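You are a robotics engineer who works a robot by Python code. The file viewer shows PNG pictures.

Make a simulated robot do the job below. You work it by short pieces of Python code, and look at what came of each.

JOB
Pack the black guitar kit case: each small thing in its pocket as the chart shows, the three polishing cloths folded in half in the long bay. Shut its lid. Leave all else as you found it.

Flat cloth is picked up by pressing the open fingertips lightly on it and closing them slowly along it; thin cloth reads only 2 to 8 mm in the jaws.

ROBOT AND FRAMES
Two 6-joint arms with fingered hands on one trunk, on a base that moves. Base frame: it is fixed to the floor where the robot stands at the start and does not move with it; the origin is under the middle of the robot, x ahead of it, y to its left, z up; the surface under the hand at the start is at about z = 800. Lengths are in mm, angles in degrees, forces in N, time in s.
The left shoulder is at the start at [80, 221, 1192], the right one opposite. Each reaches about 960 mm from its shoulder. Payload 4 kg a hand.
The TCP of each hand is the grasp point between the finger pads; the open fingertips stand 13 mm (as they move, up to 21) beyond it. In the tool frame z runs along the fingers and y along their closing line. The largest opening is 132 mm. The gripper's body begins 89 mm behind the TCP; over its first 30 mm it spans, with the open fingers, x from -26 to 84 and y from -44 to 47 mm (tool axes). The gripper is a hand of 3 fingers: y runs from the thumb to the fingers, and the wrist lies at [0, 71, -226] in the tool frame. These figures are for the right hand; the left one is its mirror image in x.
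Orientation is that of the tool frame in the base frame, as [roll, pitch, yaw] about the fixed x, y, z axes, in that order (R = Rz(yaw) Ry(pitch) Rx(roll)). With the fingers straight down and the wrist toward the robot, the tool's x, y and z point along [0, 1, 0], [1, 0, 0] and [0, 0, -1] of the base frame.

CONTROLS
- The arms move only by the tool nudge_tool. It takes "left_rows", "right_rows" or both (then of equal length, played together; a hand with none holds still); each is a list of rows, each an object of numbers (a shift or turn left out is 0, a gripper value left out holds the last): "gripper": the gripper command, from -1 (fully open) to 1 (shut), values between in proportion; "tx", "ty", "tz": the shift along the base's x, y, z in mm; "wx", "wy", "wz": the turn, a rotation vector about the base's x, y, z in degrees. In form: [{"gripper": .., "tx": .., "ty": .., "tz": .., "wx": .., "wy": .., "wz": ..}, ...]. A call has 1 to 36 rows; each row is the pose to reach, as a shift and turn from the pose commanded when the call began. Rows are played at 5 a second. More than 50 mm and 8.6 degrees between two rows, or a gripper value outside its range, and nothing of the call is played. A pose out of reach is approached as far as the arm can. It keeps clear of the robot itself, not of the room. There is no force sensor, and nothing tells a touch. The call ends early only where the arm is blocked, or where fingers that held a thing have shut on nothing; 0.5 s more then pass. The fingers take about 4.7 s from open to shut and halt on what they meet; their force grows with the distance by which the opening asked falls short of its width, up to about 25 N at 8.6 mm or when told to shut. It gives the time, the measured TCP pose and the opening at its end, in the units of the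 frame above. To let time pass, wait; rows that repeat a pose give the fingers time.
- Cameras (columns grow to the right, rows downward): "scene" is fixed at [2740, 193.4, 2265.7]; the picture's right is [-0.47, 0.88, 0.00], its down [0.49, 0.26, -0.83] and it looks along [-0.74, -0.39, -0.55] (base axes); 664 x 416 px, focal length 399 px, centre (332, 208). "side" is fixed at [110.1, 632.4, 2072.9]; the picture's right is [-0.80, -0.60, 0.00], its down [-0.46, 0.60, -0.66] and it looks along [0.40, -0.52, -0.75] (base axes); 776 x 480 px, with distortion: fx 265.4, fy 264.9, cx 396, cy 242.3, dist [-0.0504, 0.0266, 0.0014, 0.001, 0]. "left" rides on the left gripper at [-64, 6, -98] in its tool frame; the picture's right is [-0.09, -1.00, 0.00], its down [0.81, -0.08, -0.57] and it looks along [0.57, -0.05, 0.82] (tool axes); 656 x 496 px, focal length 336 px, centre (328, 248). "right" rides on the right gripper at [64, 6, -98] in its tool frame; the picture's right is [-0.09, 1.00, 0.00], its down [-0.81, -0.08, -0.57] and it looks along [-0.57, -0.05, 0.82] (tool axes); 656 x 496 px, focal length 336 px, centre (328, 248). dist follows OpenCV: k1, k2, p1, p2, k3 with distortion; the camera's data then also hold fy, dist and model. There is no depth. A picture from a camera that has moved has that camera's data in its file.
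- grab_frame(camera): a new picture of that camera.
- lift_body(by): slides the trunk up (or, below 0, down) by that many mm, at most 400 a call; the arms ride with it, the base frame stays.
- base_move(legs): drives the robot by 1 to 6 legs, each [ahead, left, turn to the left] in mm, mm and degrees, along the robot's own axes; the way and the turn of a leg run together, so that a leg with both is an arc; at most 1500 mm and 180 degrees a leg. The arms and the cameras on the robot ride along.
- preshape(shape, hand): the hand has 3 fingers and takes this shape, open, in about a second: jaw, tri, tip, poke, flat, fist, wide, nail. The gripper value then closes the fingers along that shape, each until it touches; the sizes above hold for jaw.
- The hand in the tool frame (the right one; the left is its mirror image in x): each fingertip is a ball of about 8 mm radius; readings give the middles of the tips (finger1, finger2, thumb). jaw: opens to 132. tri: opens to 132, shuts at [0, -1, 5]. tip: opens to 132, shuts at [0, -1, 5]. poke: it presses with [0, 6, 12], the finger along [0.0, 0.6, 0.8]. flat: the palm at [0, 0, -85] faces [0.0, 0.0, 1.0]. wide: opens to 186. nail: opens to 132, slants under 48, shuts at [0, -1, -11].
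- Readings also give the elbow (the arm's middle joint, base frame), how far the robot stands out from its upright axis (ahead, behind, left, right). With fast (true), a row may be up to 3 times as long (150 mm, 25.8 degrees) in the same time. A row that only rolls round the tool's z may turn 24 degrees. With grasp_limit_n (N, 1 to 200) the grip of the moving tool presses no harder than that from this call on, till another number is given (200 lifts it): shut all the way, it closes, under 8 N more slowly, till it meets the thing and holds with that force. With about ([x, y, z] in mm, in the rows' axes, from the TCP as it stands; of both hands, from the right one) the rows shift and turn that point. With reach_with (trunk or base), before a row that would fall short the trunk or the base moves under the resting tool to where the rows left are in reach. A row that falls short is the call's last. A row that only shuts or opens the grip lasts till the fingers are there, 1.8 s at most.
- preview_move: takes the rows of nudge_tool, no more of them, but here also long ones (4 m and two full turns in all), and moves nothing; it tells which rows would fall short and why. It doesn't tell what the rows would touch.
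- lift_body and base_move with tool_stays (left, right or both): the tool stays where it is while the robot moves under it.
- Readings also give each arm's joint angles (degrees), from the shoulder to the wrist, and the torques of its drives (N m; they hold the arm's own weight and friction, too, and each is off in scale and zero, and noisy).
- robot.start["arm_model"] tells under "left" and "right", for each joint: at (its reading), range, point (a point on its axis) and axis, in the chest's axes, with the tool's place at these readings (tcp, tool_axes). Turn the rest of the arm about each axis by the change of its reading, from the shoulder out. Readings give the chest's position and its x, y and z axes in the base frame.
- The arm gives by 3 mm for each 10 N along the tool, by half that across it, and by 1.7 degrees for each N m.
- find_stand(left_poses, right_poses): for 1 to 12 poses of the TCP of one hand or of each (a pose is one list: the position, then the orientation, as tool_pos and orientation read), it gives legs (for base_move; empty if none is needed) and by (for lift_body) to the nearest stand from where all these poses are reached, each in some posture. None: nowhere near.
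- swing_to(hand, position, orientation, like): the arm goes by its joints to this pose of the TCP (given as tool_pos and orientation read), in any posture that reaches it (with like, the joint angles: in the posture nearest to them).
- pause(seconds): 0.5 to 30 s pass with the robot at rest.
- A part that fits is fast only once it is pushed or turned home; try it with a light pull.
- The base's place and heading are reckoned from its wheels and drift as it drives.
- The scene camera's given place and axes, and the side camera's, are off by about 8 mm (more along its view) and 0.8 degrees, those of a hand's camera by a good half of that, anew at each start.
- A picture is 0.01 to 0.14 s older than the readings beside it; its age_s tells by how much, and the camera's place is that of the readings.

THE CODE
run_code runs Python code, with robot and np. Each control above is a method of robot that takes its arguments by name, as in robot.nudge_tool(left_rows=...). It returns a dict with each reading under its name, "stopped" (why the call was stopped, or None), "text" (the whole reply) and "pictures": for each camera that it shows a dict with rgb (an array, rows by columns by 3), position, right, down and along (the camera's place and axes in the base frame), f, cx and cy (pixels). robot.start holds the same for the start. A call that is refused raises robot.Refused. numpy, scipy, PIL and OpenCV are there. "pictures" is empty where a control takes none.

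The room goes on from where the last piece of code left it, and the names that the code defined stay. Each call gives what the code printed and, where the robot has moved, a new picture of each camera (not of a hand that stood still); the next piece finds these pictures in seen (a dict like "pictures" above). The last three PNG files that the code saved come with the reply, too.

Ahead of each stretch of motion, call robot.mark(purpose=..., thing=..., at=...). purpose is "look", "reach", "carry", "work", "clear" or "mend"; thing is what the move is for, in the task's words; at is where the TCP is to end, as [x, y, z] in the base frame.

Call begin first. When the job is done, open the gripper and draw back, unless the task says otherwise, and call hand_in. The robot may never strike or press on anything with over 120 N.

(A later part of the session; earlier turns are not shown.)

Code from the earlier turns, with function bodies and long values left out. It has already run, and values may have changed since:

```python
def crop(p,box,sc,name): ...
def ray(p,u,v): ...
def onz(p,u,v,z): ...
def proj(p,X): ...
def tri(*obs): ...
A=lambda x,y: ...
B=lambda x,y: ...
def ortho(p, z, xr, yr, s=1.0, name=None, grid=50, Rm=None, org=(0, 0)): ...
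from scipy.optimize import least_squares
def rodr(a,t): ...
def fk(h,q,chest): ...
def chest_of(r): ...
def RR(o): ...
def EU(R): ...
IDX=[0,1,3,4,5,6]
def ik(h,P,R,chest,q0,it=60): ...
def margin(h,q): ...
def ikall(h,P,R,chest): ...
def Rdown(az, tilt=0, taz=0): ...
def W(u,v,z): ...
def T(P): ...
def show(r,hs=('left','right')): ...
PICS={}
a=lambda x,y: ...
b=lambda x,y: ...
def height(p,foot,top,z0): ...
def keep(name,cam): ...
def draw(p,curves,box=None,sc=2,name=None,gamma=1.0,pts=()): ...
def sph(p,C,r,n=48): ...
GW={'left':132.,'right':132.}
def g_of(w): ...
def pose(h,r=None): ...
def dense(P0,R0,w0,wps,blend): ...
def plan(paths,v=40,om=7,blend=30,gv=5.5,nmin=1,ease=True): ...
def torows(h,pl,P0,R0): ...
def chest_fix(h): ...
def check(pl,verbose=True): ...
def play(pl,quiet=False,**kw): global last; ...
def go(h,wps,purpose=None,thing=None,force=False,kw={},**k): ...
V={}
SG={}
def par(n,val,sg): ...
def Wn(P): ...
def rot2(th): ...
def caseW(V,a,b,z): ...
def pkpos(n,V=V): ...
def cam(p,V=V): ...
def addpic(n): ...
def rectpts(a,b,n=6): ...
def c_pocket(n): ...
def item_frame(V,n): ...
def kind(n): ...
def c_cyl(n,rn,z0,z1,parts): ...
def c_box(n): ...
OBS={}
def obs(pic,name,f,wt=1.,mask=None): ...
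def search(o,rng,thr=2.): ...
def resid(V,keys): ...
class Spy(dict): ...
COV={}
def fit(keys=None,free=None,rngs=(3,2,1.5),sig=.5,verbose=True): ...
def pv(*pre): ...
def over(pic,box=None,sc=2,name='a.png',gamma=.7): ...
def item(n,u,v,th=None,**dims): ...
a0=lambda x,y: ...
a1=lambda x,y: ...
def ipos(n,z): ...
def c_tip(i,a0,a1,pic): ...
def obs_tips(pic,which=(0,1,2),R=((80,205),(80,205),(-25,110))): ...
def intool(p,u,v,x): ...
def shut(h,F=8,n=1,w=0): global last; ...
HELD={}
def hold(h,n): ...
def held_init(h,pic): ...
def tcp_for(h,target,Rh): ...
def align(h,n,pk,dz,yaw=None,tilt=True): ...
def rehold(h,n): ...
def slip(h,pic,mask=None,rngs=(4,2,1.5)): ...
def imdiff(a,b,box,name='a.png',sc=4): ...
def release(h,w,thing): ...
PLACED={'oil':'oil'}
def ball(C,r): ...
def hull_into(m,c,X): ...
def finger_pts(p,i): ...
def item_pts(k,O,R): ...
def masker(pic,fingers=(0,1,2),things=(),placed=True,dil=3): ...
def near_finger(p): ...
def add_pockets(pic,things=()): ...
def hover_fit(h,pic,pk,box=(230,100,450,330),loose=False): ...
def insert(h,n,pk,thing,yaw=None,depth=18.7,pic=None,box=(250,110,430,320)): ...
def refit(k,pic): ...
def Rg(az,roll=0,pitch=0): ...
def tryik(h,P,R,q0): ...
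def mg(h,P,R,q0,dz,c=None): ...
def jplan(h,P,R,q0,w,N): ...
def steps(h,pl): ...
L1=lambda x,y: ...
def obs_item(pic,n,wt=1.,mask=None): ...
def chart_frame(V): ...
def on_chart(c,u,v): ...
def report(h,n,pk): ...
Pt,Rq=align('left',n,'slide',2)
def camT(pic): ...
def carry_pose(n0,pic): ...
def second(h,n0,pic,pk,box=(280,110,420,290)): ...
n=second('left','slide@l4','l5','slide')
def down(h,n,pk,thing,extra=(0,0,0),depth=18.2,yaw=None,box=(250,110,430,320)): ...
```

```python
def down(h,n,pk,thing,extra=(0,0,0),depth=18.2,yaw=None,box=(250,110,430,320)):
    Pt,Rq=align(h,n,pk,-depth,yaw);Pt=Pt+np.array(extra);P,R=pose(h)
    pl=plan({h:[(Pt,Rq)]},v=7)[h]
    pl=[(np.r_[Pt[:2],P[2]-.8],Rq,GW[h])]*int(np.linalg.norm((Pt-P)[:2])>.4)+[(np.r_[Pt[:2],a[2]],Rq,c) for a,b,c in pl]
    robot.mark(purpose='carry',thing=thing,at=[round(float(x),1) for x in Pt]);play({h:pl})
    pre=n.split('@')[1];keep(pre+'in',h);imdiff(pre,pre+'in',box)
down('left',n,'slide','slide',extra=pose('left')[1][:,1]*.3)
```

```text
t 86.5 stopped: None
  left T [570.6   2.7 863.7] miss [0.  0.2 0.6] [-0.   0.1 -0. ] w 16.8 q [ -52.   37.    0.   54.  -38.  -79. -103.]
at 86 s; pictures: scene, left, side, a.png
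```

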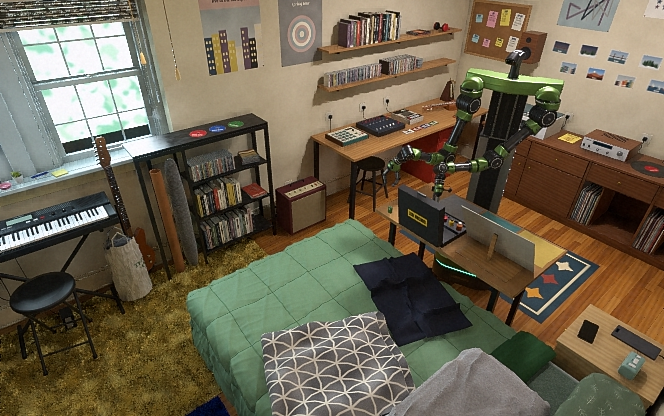

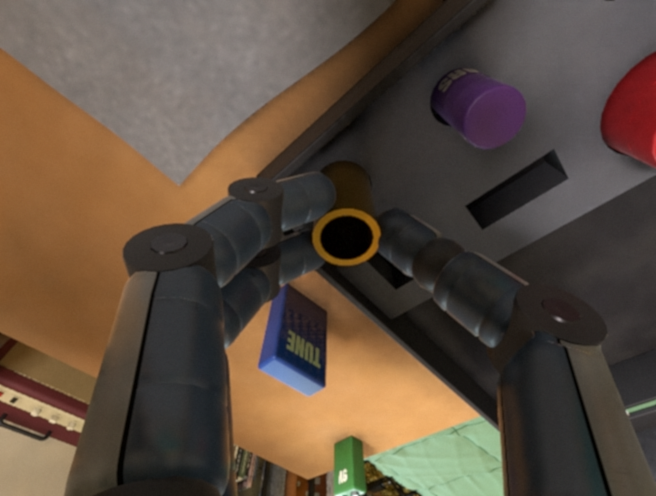

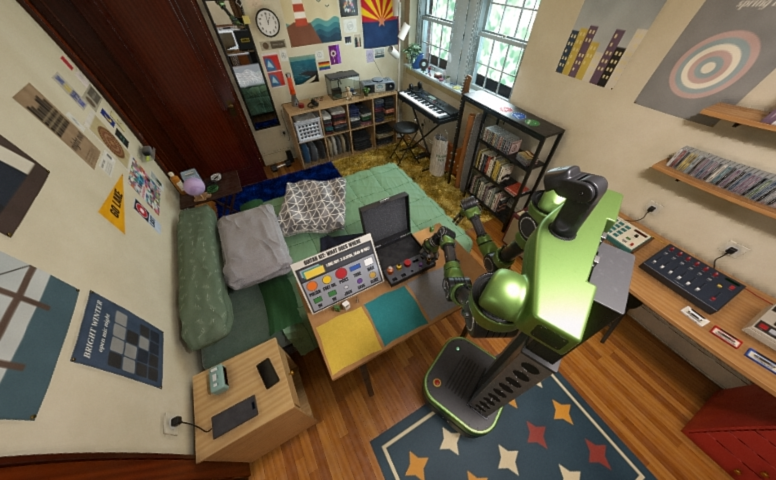

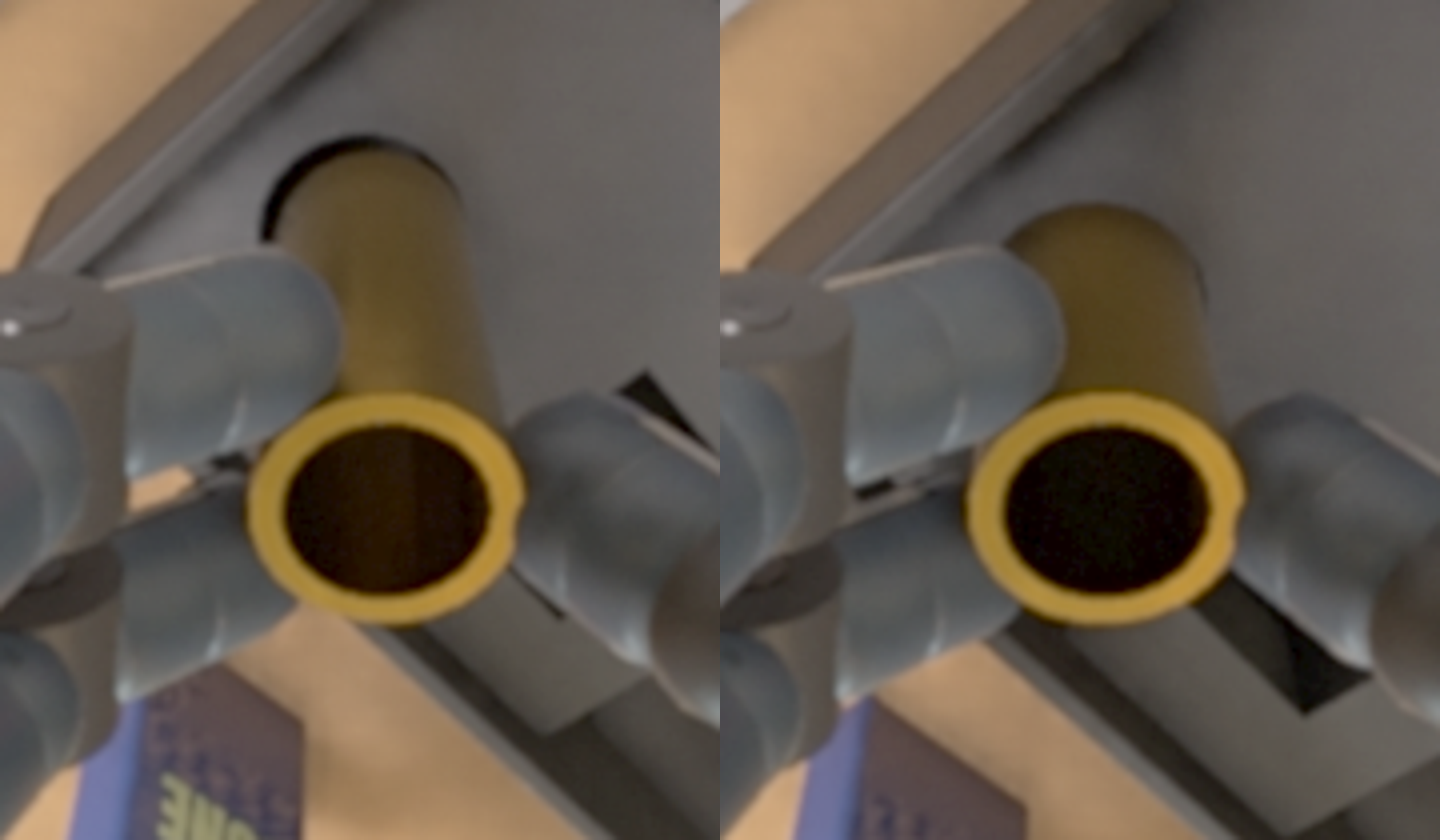

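```python
def finger_caps(w):
    out=[]
    for x,s in((12,1),(-12,1),(0,-1)):
        y=w/2+8+(0.5 if s<0 else -.3);z=5 if s>0 else 3.8
        t=np.array([x,s*y,z]);k1=np.array([x,s*(y*.88+17),-15.]);k2=np.array([x,s*(y*.55+35.5),-46.]);k3=np.array([x,s*38,-90.])
        out.append([(t,k1,8.2,9),(k1,k2,9.5,11),(k2,k3,11.5,12)])
    return out
def sdf(k,O,Ri,X):
    q=(X-O)@Ri
    def cyl(r,z0,z1):
        d=np.c_[np.hypot(q[:,0],q[:,1])-r,np.maximum(z0-q[:,2],q[:,2]-z1)];return np.linalg.norm(np.maximum(d,0),axis=1)+np.minimum(d.max(1),0)
    if k+'_rc' in V: return np.minimum(cyl(V[k+'_r'],0,V[k+'_h1']+2),cyl(V[k+'_rc'],0,V[k+'_h']))
    if k+'_r' in V: return cyl(V[k+'_r'],0,V[k+'_h'])
    d=np.abs(q-[0,0,V[k+'_h']/2])-[V[k+'_a'],V[k+'_b'],V[k+'_h']/2];return np.linalg.norm(np.maximum(d,0),axis=1)+np.minimum(d.max(1),0)
def placed_frames(): return {pk:(k,pkpos(pk)-[0,0,18.5],rodr([0,0,1],np.radians(V['cth']-24+(90 if k=='tuner' else 0)))) for pk,k in PLACED.items()}
def clearance(P,R,w,things):
    res={}
    for nm,(k,O,Ri) in things.items():
        ds=[]
        for f in finger_caps(w):
            d=99
            for a,b,ra,rb in f:
                s=np.linspace(0,1,12)[:,None];X=(a+(b-a)*s)@R.T+P;d=min(d,(sdf(k,O,Ri,X)-(ra+(rb-ra)*s[:,0])).min())
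            ds.append(round(float(d),1))
        if min(ds)<25: res[nm]=ds
    return res
def tips_at(C,R): return np.array(C)-R@[0,0,4.6]
th={k:(k,*item_frame(V,k)) for k in('9V2','jack')}
PLACED['slide']='slide'
for roll in(10,20):
  for z in(840,842):
    R=Rg(V['wax_th']+246,roll);print(roll,z,[clearance(tips_at(ipos('wax',z),R),R,w,th) for w in(30.5,36,40)])
R=Rg(247.1,20);print(clearance(tips_at(pkpos('wax')+[0,0,19],R),R,38,placed_frames()))
for roll in(10,15,20):
    R=Rg(247.1,roll);Pt=tips_at(pkpos('wax')+[0,0,19],R)
    print(roll,robot.preview_move(left_rows=torows('left',[(Pt+[0,0,60],R,0),(Pt,R,0)],*pose('left')))['text'][:300])
```

```text
10 840 [{'9V2': [45.7, 52.1, 6.3], 'jack': [21.4, 9.0, 72.9]}, {'9V2': [48.5, 54.6, 5.0], 'jack': [20.2, 7.0, 75.5]}, {'9V2': [50.5, 56.4, 4.0], 'jack': [19.3, 5.5, 77.5]}]
10 842 [{'9V2': [45.7, 52.1, 6.9], 'jack': [22.1, 9.7, 73.1]}, {'9V2': [48.5, 54.6, 5.5], 'jack': [20.9, 7.7, 75.8]}, {'9V2': [50.5, 56.4, 4.6], 'jack': [20.0, 6.2, 77.7]}]
20 840 [{'9V2': [45.7, 51.8, 7.7], 'jack': [17.8, 8.0, 72.8]}, {'9V2': [48.5, 54.3, 6.3], 'jack': [16.5, 6.1, 75.5]}, {'9V2': [50.5, 56.1, 5.3], 'jack': [15.7, 4.7, 77.5]}]
20 842 [{'9V2': [45.7, 51.8, 8.0], 'jack': [18.8, 8.7, 73.1]}, {'9V2': [48.5, 54.3, 6.6], 'jack': [17.5, 6.7, 75.8]}, {'9V2': [50.5, 56.1, 5.6], 'jack': [16.6, 5.2, 77.7]}]
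{}
10 left hand would fall short: row 1, 2 (row 1: the arm is stretched; short by 6.0 mm and 3.0 degrees; the last pose is in reach with the trunk moved by -100.0 mm; with reach_with the robot looks for a place from which the rows are in reach)
left fingertips at the last pose, as now bent (base frame): [
15 left hand would fall short: row 2 (row 2: the arm is stretched; short by 35.0 mm and 0.0 degrees; the last pose is in reach with the trunk moved by -50.0 mm; with reach_with the robot looks for a place from which the rows are in reach)
left fingertips at the last pose, as now bent (base frame): [[55
20 left hand would fall short: row 2 (row 2: the arm is stretched; short by 8.0 mm and 0.0 degrees; the last pose is in reach with the trunk moved by -150.0 mm; with reach_with the robot looks for a place from which the rows are in reach)
left fingertips at the last pose, as now bent (base frame): [[55
at 86 s; pictures: scene, side
```

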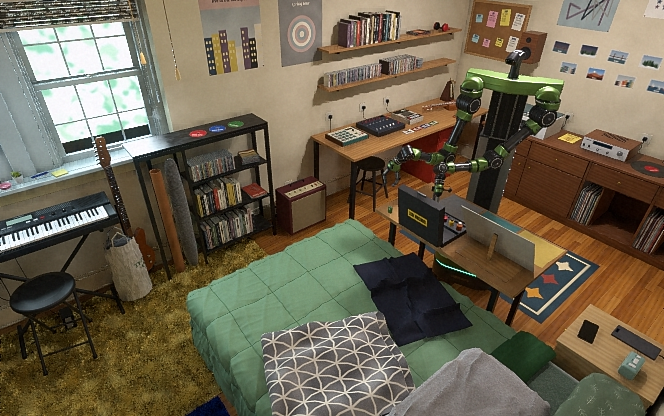

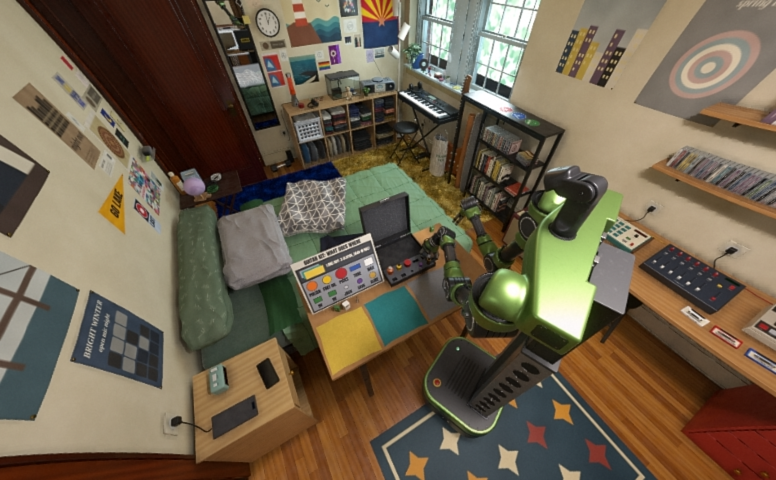

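```python
def qq(h,P,R,q0,dz):
    c=chest_fix(h);q,e=ik(h,P,R,(c[0]+[0,0,dz],c[1]),q0);return q.round().astype(int)[IDX].tolist() if e<1 else '-'
for dz in(0,-40,-70):
  for roll in(14,20,26):
    R=Rg(247.1,roll);Pt=tips_at(pkpos('wax')+[0,0,19],R);R2=Rg(263.3,roll)
    print(dz,roll,*[qq('left',Pt+[0,0,z],R,[-40,25,0,70,-30,-90,-100],dz) for z in(0,35,80)],'pick',qq('left',tips_at(ipos('wax',841),R2),R2,[0,25,0,70,-30,-90,-100],dz))
```

```text
0 14 - [-52, 52, 27, -41, -91, -51] [-52, 48, 42, -42, -99, -59] pick [-2, 28, 64, -40, -77, -85]
0 20 [-53, 49, 25, -44, -84, -43] [-53, 45, 40, -44, -92, -50] [-54, 43, 51, -44, -98, -57] pick [-2, 24, 70, -40, -73, -82]
0 26 [-55, 42, 37, -47, -85, -42] [-55, 40, 47, -47, -91, -48] [-55, 39, 57, -47, -96, -54] pick [-2, 20, 74, -41, -69, -79]
-40 14 [-52, 51, 30, -41, -92, -52] [-52, 49, 41, -42, -98, -58] [-53, 48, 50, -43, -104, -63] pick [-2, 28, 71, -39, -82, -90]
-40 20 [-53, 44, 41, -44, -93, -51] [-54, 43, 50, -44, -97, -56] [-54, 43, 57, -45, -103, -61] pick [-2, 23, 76, -39, -79, -87]
-40 26 [-55, 40, 49, -47, -91, -48] [-55, 39, 56, -47, -96, -53] [-55, 39, 63, -48, -101, -58] pick [-2, 20, 80, -39, -74, -83]
-70 14 [-52, 49, 40, -42, -97, -57] [-53, 48, 47, -42, -102, -62] [-53, 48, 54, -44, -108, -67] pick [-2, 28, 76, -39, -86, -93]
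-70 20 [-54, 43, 49, -44, -97, -55] [-54, 43, 55, -45, -101, -60] [-54, 44, 61, -46, -106, -65] pick [-2, 24, 81, -39, -82, -90]
-70 26 [-55, 39, 55, -47, -95, -52] [-55, 39, 61, -48, -99, -57] [-55, 40, 67, -49, -104, -62] pick [-2, 20, 85, -39, -78, -86]
at 86 s; pictures: none, as the robot has not moved
```

```python
release('left',32,'slide')
P,R=pose('left');RW=Rg(V['wax_th']+246,16);Ph=tips_at(ipos('wax',874),RW)
go('left',[(P+[0,0,60],R,34),(W(525,280,935),Rg(232,8),38),(Ph+[0,0,50],RW,42)],'reach','wax',blend=30,v=42)
robot.mark(purpose='reach',thing='wax',at=Ph.round(1).tolist())
last=robot.lift_body(by=-50);show(last)
p=keep('l6','left');addpic('l6')
mk=masker('l6');obs_item('l6','wax',mask=mk);obs_item('l6','9V2',mask=mk);obs_tips('l6')
fit([k for k in OBS if k[0]=='l6'],free=lambda x:x.startswith('l6'),rngs=(4,3))
fit([k for k in OBS if k[0] in('l1','l6')],free=lambda x:x.startswith(('l1','l6','wax','9V2')),rngs=(3,2,1.5));pv('wax','9V2','l6_p')
over('l6',(220,100,520,320),4.5,'a.png',.8)
```

```text
t 87.6 stopped None w 32.5 tips [[-11.7, 24.3, 5.3], [12.2, 23.6, 4.3], [-0.2, -24.6, 3.9]] T [570.6   2.7 863.7]
left 16 rows; margin 21 err 0.0 elbow z 1065 q [ -2.   27.    0.   78.9 -38.6 -86.6 -92.8]
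t 92.0 stopped: None
  left T [539.7 529.  927.4] miss [ 0.2  0.1 -1. ] [-0.  -0.2  0. ] w 42.0 q [ -2.  27.   0.  79. -39. -86. -92.]
t 93.1 stopped: None
left [708.6 263.9 878.4] [-180.   -16.3   -6.4] w 42.0 q [ -2.1  26.9   0.   79.1 -38.7 -86.5 -92.5]
right [ 521.9 -550.9  884.9] [-179.9   18.3  175.1] w 40.0 q [  34.9   11.6    0.   102.   -26.3  -78.2 -115.8]
chest [19.3, -0.9, 1363.1]
('l6', 'f1') 7 med 2.01
('l6', 'thumb') 8 med 1.82
('l6', 'f1') 6 med 0.78
wax_u 540.53(0.17)  wax_v 528.98(0.09)  wax_th 17.02(0.30)  wax_a 11.42(0.09)  wax_b 15.38(0.05)  wax_h 46.15(0.21)  9V2_u 548.24(0.17)  9V2_v 578.07(0.12)  9V2_th -40.17(0.51)  9V2_a 8.11(0.06)  9V2_b 12.58(0.12)  9V2_h 44.01(0.16)  l6_px 0.53(0.23)  l6_py 0.72(0.19)  l6_pz -0.02(0.26)
at 93 s; pictures: scene, right, left, side, a.png
```

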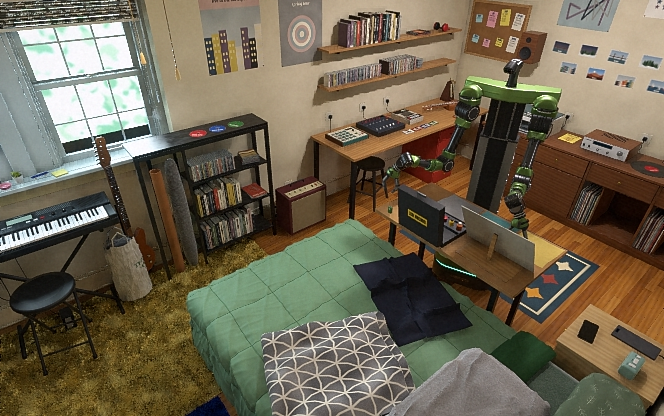

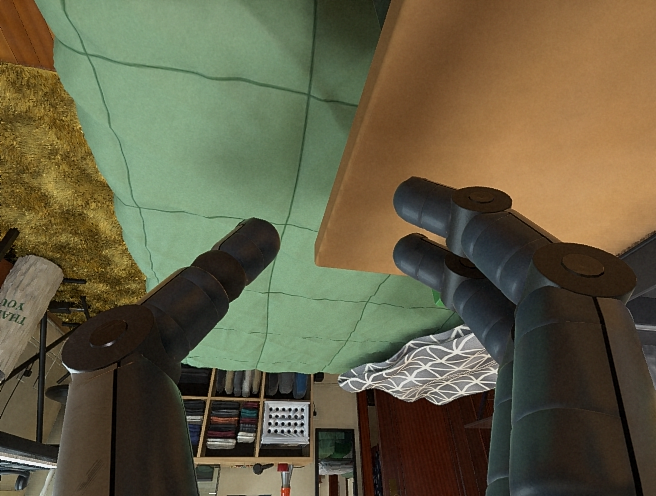

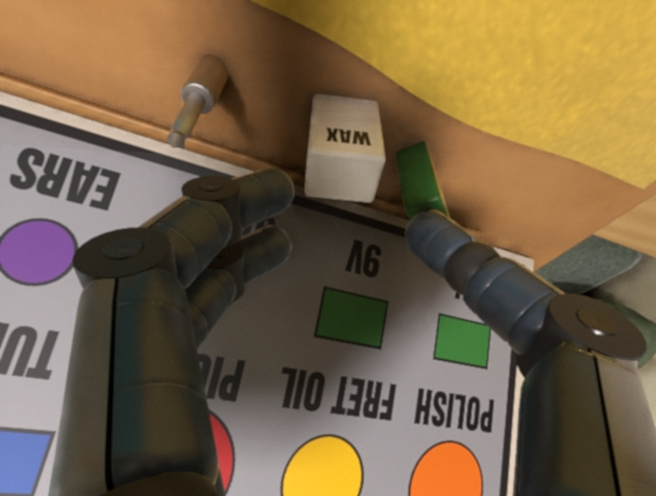

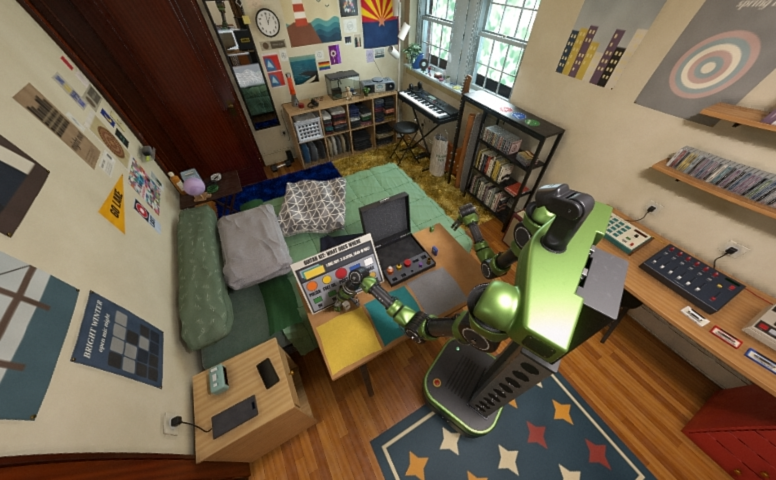

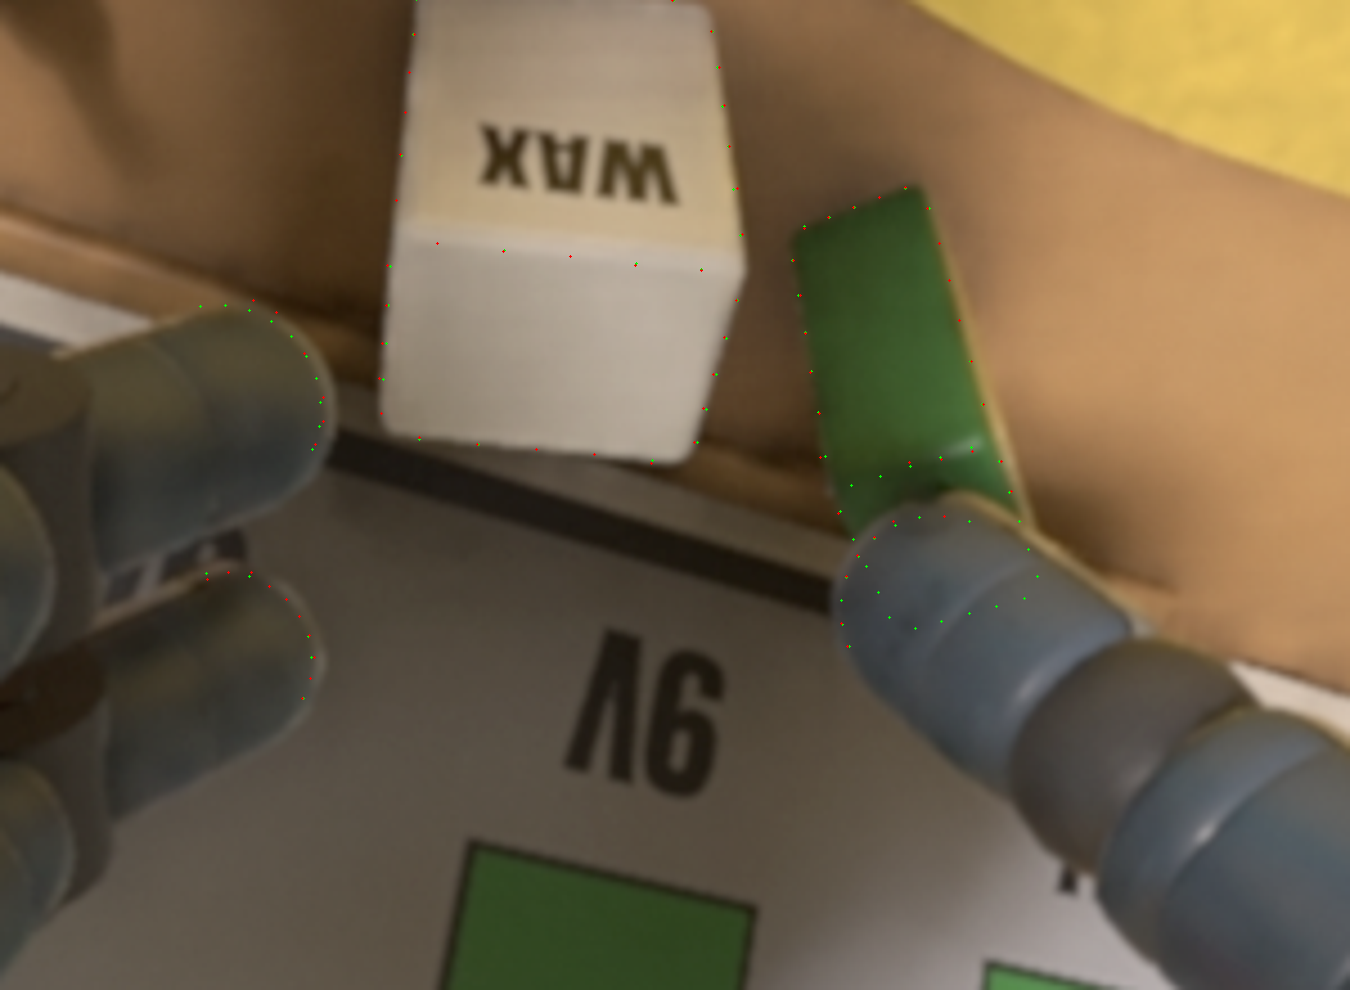

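```python
def shift(pic): return np.array([V[pic+'_p'+k] for k in'xy']+[0.])
V['wax_a']=11.9;V['wax_h']=45.5
RW=Rg(V['wax_th']+246,16)
go('left',[(tips_at(ipos('wax',840.5),RW)-.7*shift('l6')+.3*RW[:,1],RW,38.5)],'reach','wax',v=11)
shut('left',7);hold('left','wax');keep('l7','left');
```

```text
left 6 rows; margin 29 err 0.0 elbow z 1039 q [ -2.2  26.2   0.   74.7 -38.9 -82.4 -89.9]
t 94.7 stopped: None
  left T [539.7 527.3 843.9] miss [ 0.2 -0.5 -1. ] [ 0.1 -0.1 -0.4] w 38.8 q [ -2.  26.   0.  75. -39. -82. -90.]
t 95.8 stopped None w 28.2 tips [[-11.8, 20.7, 4.9], [11.7, 21.5, 5.2], [-0.3, -21.4, 2.8]] T [539.6 527.4 843.8]
at 96 s; pictures: scene, left, side
```

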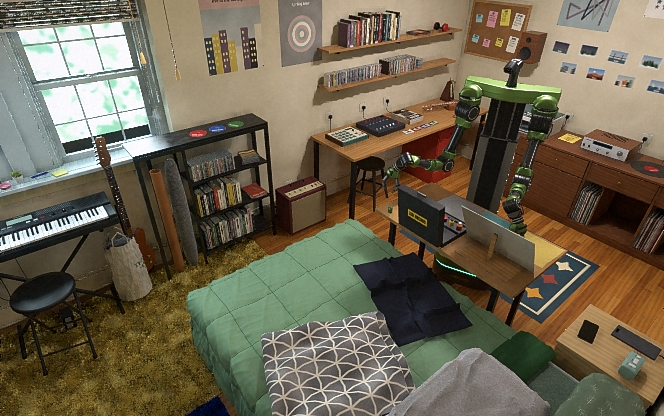

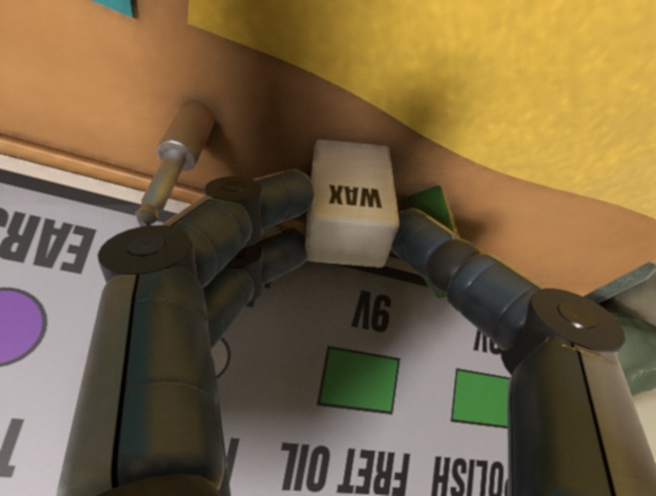

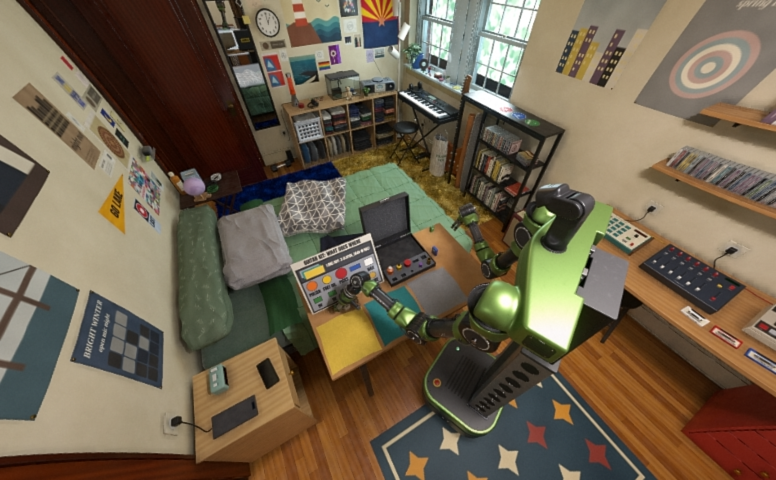

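```python
P,R=pose('left');R1=Rg(247.1,16);tg=tcp_for('left',pkpos('wax')+[0,0,15],R1)-shift('l4')
go('left',[(P+[0,0,88],R),(W(560,250,937),Rg(254,16)),(tg+[0,0,48],R1),(tg,R1)],'carry','wax',blend=25,v=40)
def hover_fit(h,pic,pk,box=(230,100,450,330),p0=None,rngs=(5,3,2,1.5)):
    if pic not in PICS: keep(pic,h)
    for k in[k for k in OBS if k[0]==pic]: del OBS[k]
    addpic(pic);n=held_init(h,pic);p=PICS[pic]
    obs_item(pic,n,mask=masker(pic,fingers=(near_finger(p),),placed=True,dil=1))
    fit([k for k in OBS if k[0]==pic],free=lambda x:'@'+pic in x,rngs=rngs,verbose=1)
    a,A_=camT(pic);O,Ri=item_frame(V,n);Oc=A_.T@(O-a);Rc=A_.T@Ri
    P,Rh=pose(h);print('in-hand change',Rh.T@(O-P)-HELD[h]['O'],'sd',[round(float(COV[n+s]),2) for s in('_u','_v','_dz','_ax','_ay','_th')])
    for k in'xyz': par(pic+'_p'+k,V[p0+'_p'+k] if p0 else 0,1.2 if k!='z' else .6)
    add_pockets(pic,[n])
    fit([k for k in OBS if k[0]==pic and k[1].startswith('pk_')],free=lambda x:x.startswith(pic+'_'),rngs=(4,2,1.5),verbose=1)
    a,A_=camT(pic);t=T(a+A_@Oc);e=EU(A_@Rc)
    V[n+'_u'],V[n+'_v'],V[n+'_dz'],V[n+'_ax'],V[n+'_ay'],V[n+'_th']=t[0],t[1],t[2]-V['zt'],e[0],e[1],e[2]+24
    report(h,n,pk);print('pic sd',[round(float(COV.get(pic+'_p'+k,-1)),2) for k in'xyz']);over(pic,box,4,'a.png',.55);return n
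n=hover_fit('left','l8','wax',(250,70,560,330),'l4')
```

```text
left 19 rows; margin 6 err 0.0 elbow z 1032 q [-52.9  46.8   0.   44.9 -42.7 -98.9 -58. ]
t 100.9 stopped: None
  left T [619.9   2.  884.1] miss [-0.2  0.4  0.6] [0.3 0.3 0.5] w 28.2 q [ -53.   47.    0.   45.  -43. -100.  -58.]
in-hand change [-0.2  0.1 -0. ] sd [0.19, 0.18, 0.22, 0.25, 0.2, 0.47]
foot-pocket [ 0.3 -0.2 15.6] axis(T) [-0.3 -0.8 57.3] yaw 0.2 pic shift [ 1.1 -2.6  0. ]
pic sd [0.2, 0.21, 0.2]
at 101 s; pictures: scene, left, side, a.png
```

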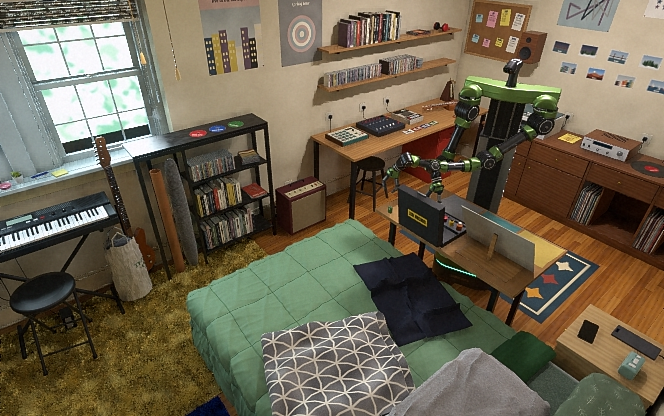

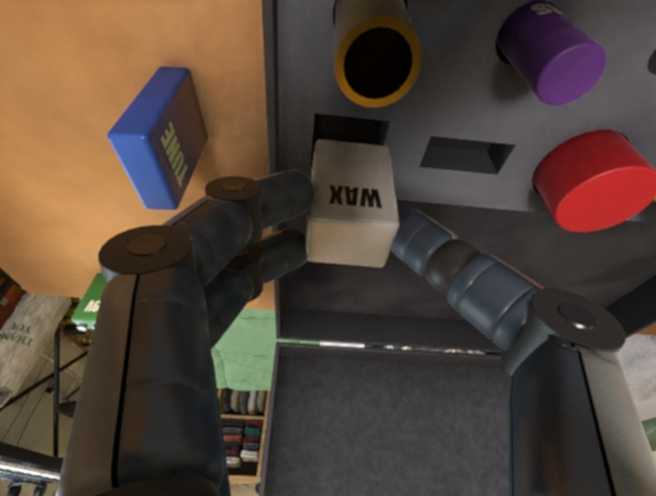

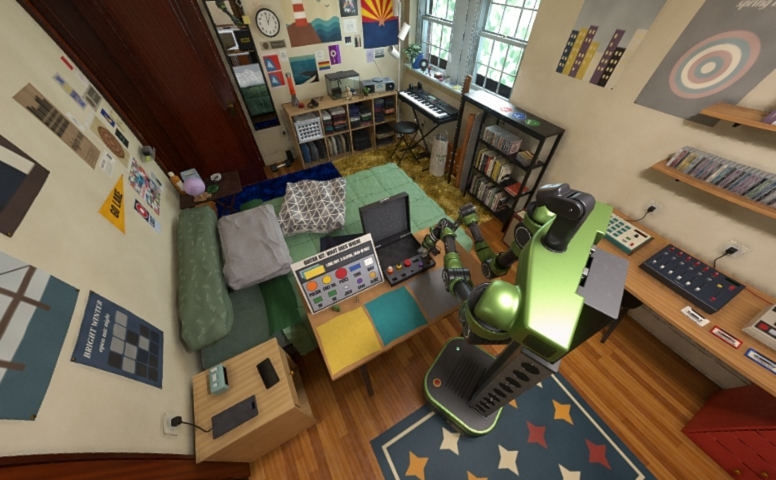

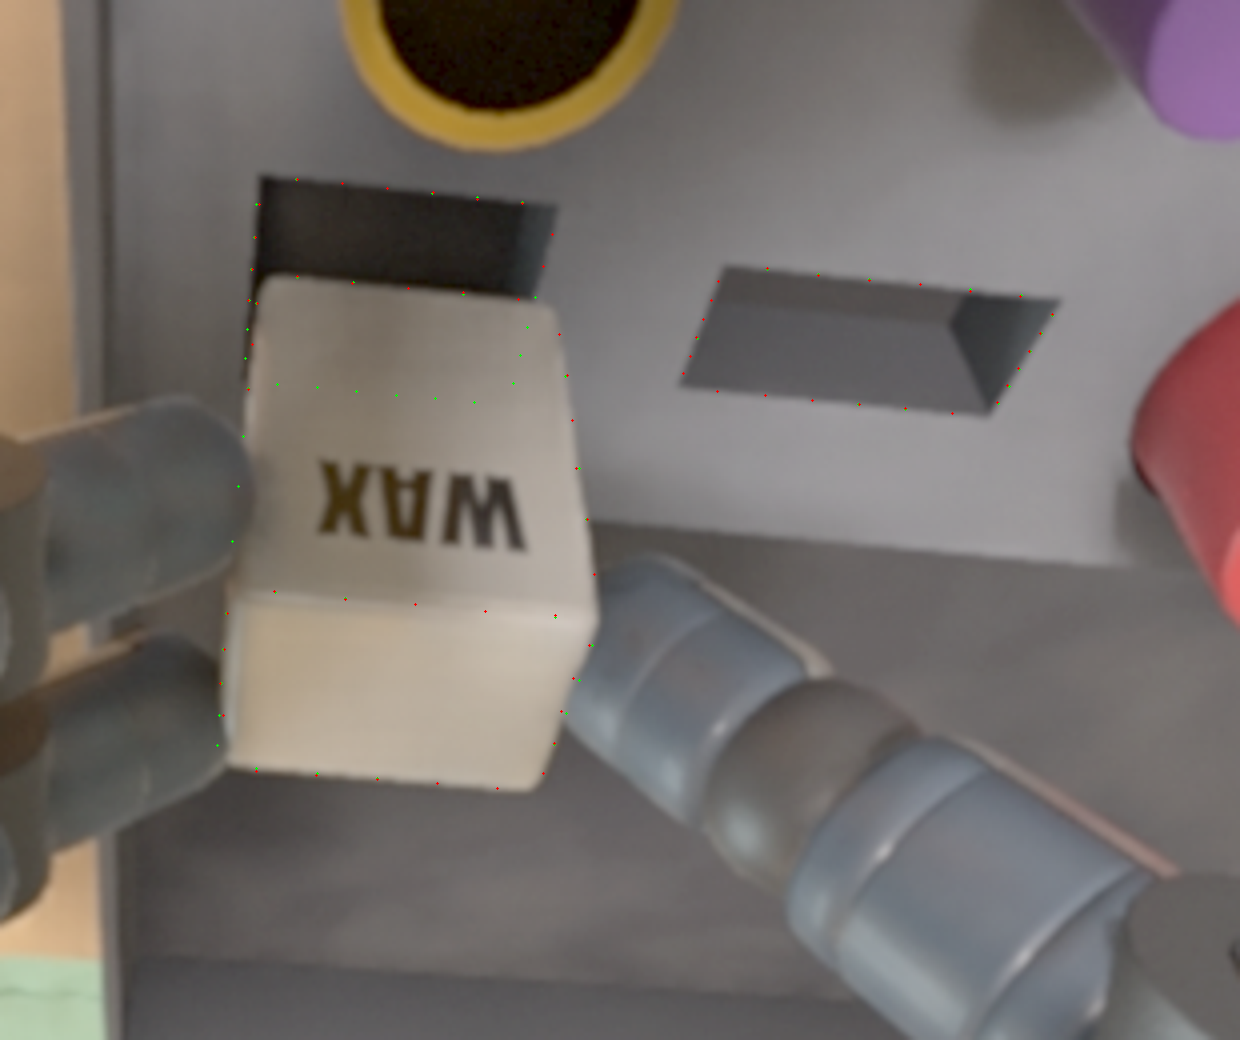

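```python
def Cs(P):
    t=T(P);return np.r_[rot2(-V['cth'])@(t[:2]-[V['cu'],V['cv']]),t[2]]
c0,c1,c2,c8=[cam(PICS[k]) for k in('r0','r1','r2','l8')]
f0=lambda x,y:(c0,340+x/5-.5,180+y/5-.5);f1=lambda x,y:(c1,250+x/5-.5,235+y/5-.5);f2=lambda x,y:(c2,160+x/3.5-.5,110+y/3.5-.5)
print('outer bottom',*[Cs(onz(*q,V['zt'])) for q in(f0(352,100),f1(533,57),f2(874,612))])
print('outer top',height(c1,f1(533,57)[1:],f1(544,176)[1:],V['zt'])[1][2],height(c2,f2(874,612)[1:],f2(910,733)[1:],V['zt'])[1][2])
X,e=tri(f0(398,205),f1(541,197),f2(909,748));print('inner top',Cs(X),e)
print('foam far-left',Cs(onz(*f1(815,1043),V['cz'])),Cs(onz(*f1(1180,929),V['cz'])))
print('l8 wall foot',Cs(onz(c8,250+113/4,70+300/4,V['cz'])),'foam back edge',Cs(onz(c8,250+900/4,70+548/4,V['cz'])))
for z in(830,833,836): print(z,'l8 rim',Cs(onz(c8,250+100/4,70+300/4,z)),Cs(onz(c8,250+73/4,70+300/4,z)))
print('bay floor back edge',[Cs(onz(c8,250+x/4,70+y/4,808.8)) for x,y in((140,957),(850,1000))])
draw(PICS['l8'],[],(230,0,560,496),2.6,'a.png',.5);
```

```text
outer bottom [ -51.2 -148.8  802.8] [ -50.9 -148.6  802.8] [ -50.6 -148.1  802.8]
outer top 835.700974080386 836.1343328929579
inner top [ -47.9 -144.8  835.5] [0.4, 0.4, 0.3]
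foam far-left [ 56.5 146.6 827.5] [-43.6 146.2 827.5]
l8 wall foot [  30.1 -146.6  827.5] foam back edge [ 57.9 -38.  827.5]
830 l8 rim [  28.6 -147.8  830. ] [  28.9 -151.   830. ]
833 l8 rim [  26.5 -147.4  833. ] [  26.9 -150.5  833. ]
836 l8 rim [  24.5 -147.   836. ] [  24.8 -150.   836. ]
bay floor back edge [array([ 223.2, -145.2,  808.8]), array([221.4,  28.1, 808.8])]
at 101 s; pictures: a.png
```

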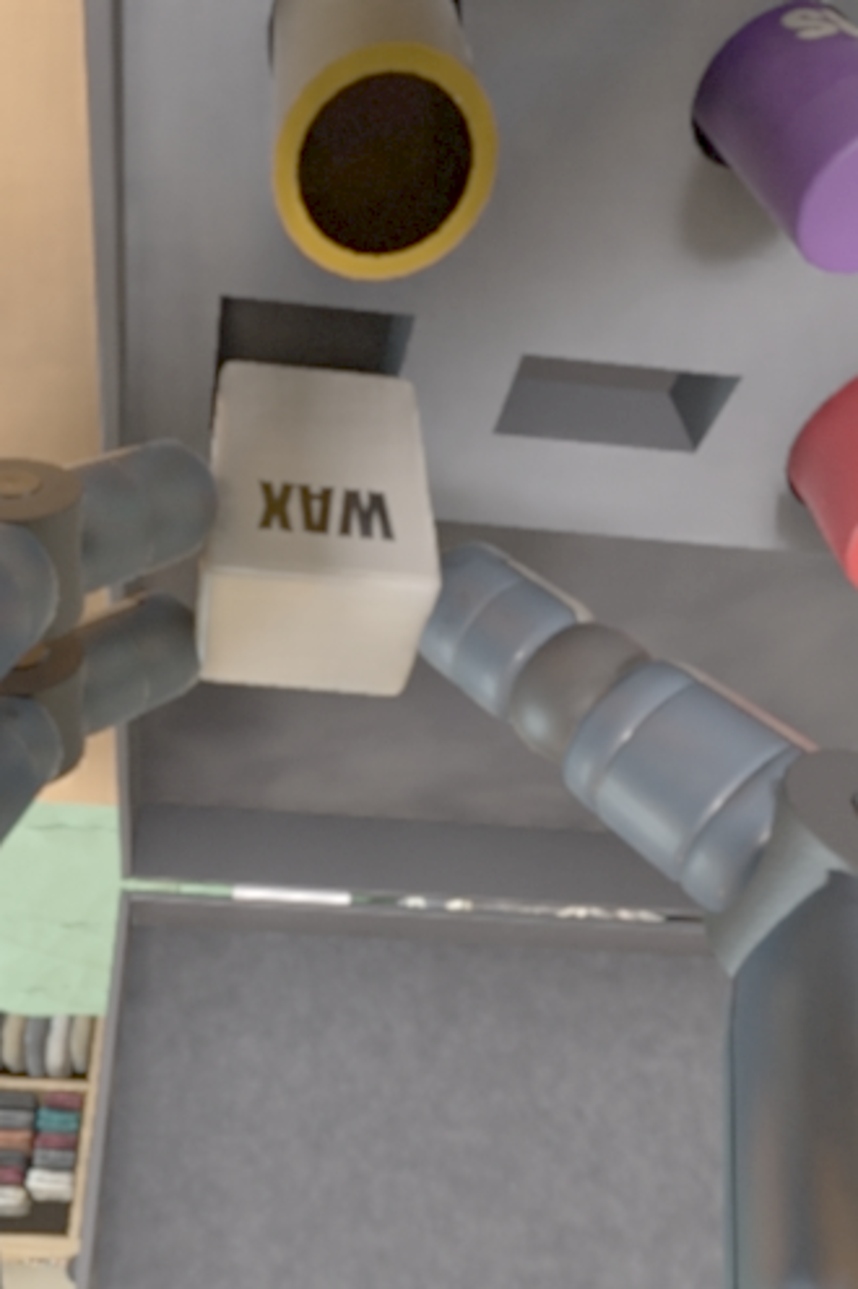

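```python
insert('left',n,'wax','wax',yaw=0,depth=17.8)
```

```text
left 4 rows; margin 16 err 0.0 elbow z 1131 q [-52.4  46.8   0.   43.  -41.6 -97.5 -57.2]
t 102.1 stopped: None
  left T [619.7   2.7 870.3] miss [-0.1 -0.  -0.2] [ 0.  -0.2 -0.3] w 28.2 q [-52.  46.   0.  44. -42. -97. -57.]
t 103.6 stopped: None
  left T [618.9   2.8 853.4] miss [-0.8  0.4  2.7] [-0.2  0.2 -0.2] w 29.0 q [-52.  48.   0.  39. -41. -95. -55.]
at 104 s; pictures: scene, left, side, a.png
```

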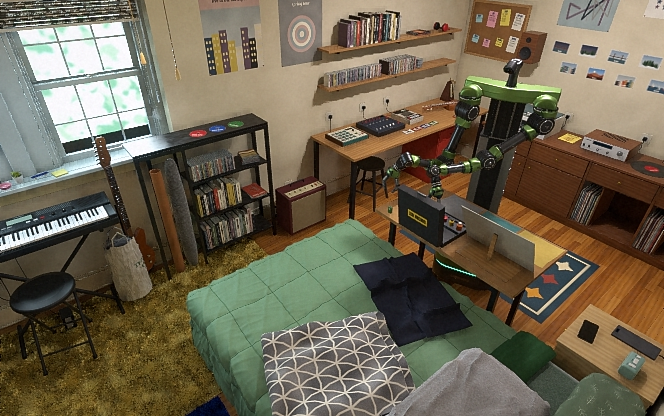

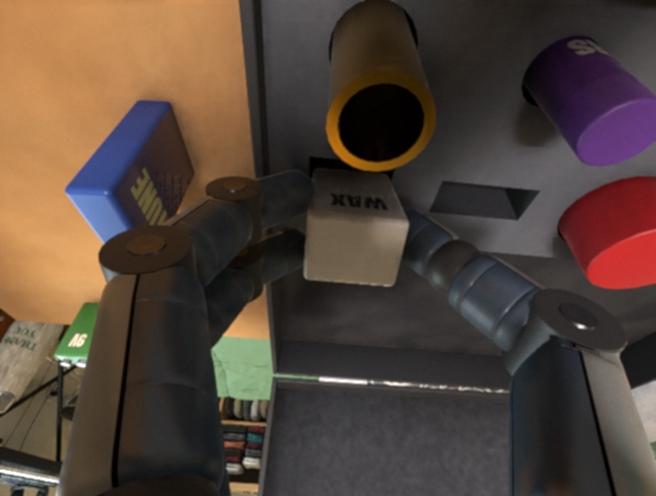

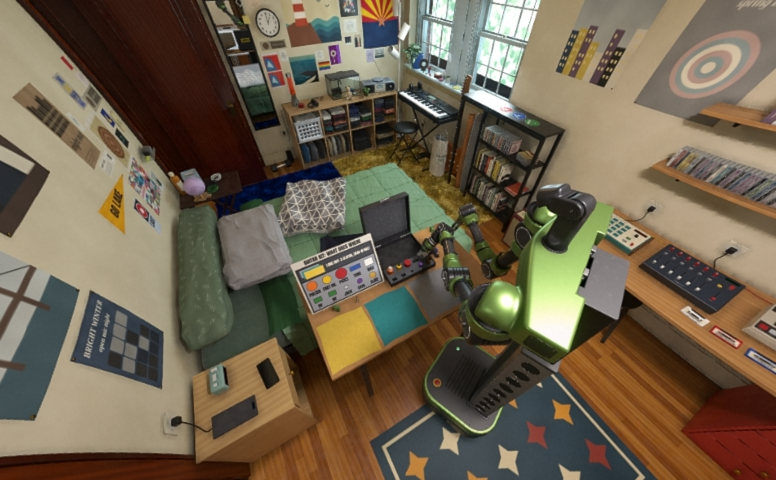

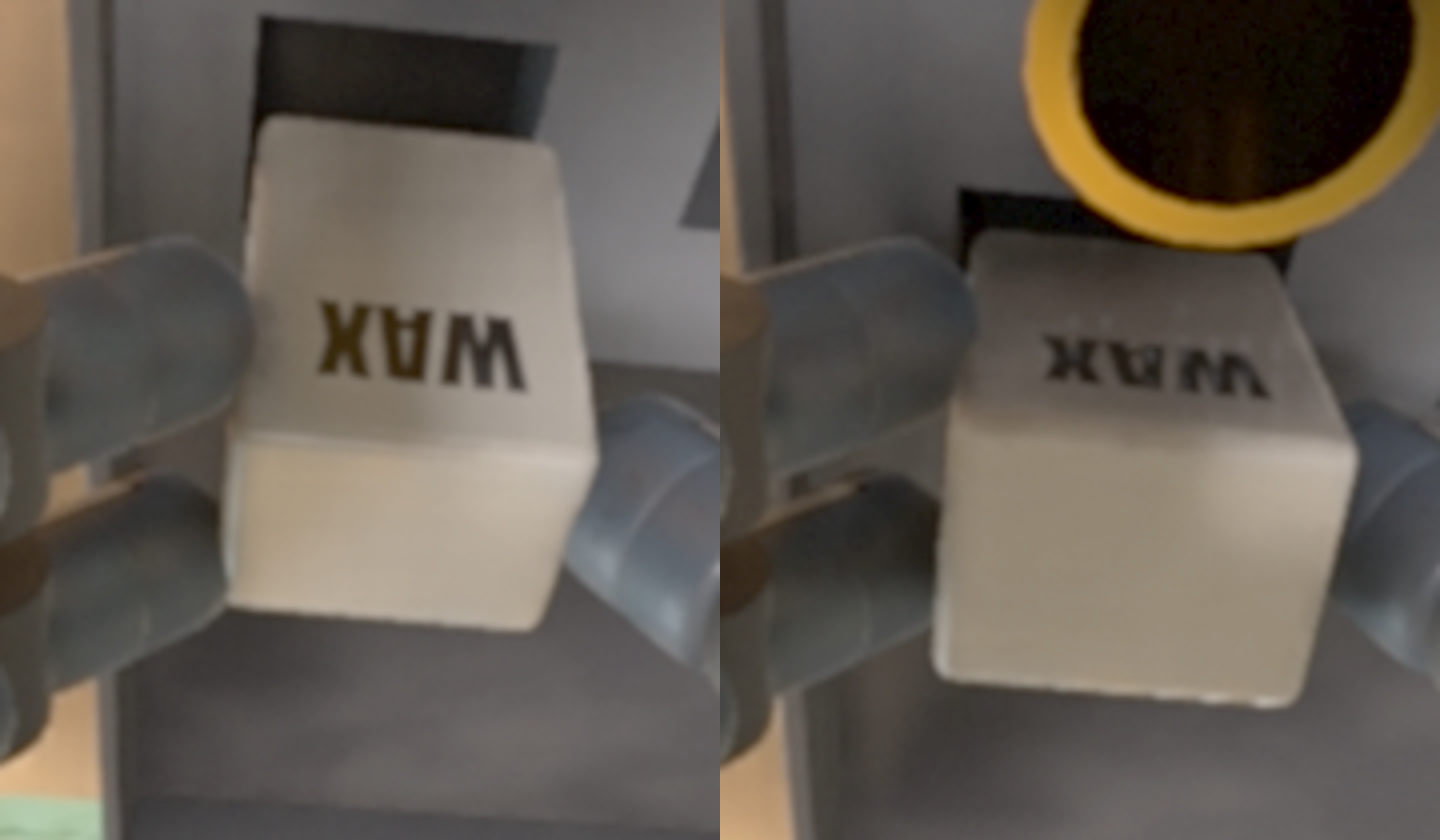

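```python
def solve_pose(pic,n,pairs):
    c=cam(PICS[pic]);names=[n+s for s in('_u','_v','_dz','_ax','_ay','_th')]
    def f(x):
        for a,b in zip(names,x): V[a]=b
        O,Ri=item_frame(V,n);return np.concatenate([proj(c,O+Ri@np.array(q))-uv for q,uv in pairs])
    s=least_squares(f,[V[a] for a in names]);f(s.x)
    for a in names: SG[a]=(V[a],3)
    return s.fun
pic='l8in';addpic(pic);n=held_init('left',pic);V['wax_a']=12.3
for k in'xyz': par(pic+'_p'+k,V['l8_p'+k],1.2)
G=lambda x,y:np.array([250+(x-720)/4-.5,110+y/4-.5]);a_,b_,H=12.0,15.0,45.3
print(solve_pose(pic,n,[((-a_,-b_,H),G(952,432)),((-a_,b_,H),G(1357,452)),((a_,b_,H),G(1299,709)),((a_,-b_,H),G(933,676)),((-a_,-b_,.3),G(975,229)),((-a_,b_,.3),G(1275,253))]))
add_pockets(pic,[n]);OBS.pop((pic,'pk_wax'),None)
fit([k for k in OBS if k[0]==pic and k[1].startswith('pk_')],free=lambda x:x.startswith(pic+'_'),rngs=(4,2,1.5))
print(solve_pose(pic,n,[((-a_,-b_,H),G(952,432)),((-a_,b_,H),G(1357,452)),((a_,b_,H),G(1299,709)),((a_,-b_,H),G(933,676)),((-a_,-b_,.3),G(975,229)),((-a_,b_,.3),G(1275,253))]))
report('left',n,'wax');O,Ri=item_frame(V,n)
for q in((a_,b_,0),(a_,-b_,0),(-a_,b_,0),(-a_,-b_,0)): print(Cs(O+Ri@np.array(q))-Cs(pkpos('wax')))
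obs_item(pic,n);obs(pic,'pk_wax',c_pocket('wax'));over(pic,(270,120,560,310),5,'a.png',.5)
print(last['left_joint torques'])
```

```text
[-0.2 -1.9 -0.5  0.7 -0.6 -0.   1.3  2.   1.1 -0.3 -1.  -0.5]
[-0.2 -1.9 -0.5  0.7 -0.6 -0.   1.3  2.   1.1 -0.3 -1.  -0.5]
foot-pocket [ 5.3  1.  -1.2] axis(T) [-18.1  -0.7  54.4] yaw 1.3 pic shift [ 1.3 -2.6  0.6]
[16.3 16.1  2.6]
[ 17.  -13.9   2.6]
[-6.4 15.6 -5. ]
[ -5.7 -14.4  -5. ]
[-0.55, 21.92, -0.53, 6.22, -0.13, 0.3, 0.48]
at 104 s; pictures: a.png
```

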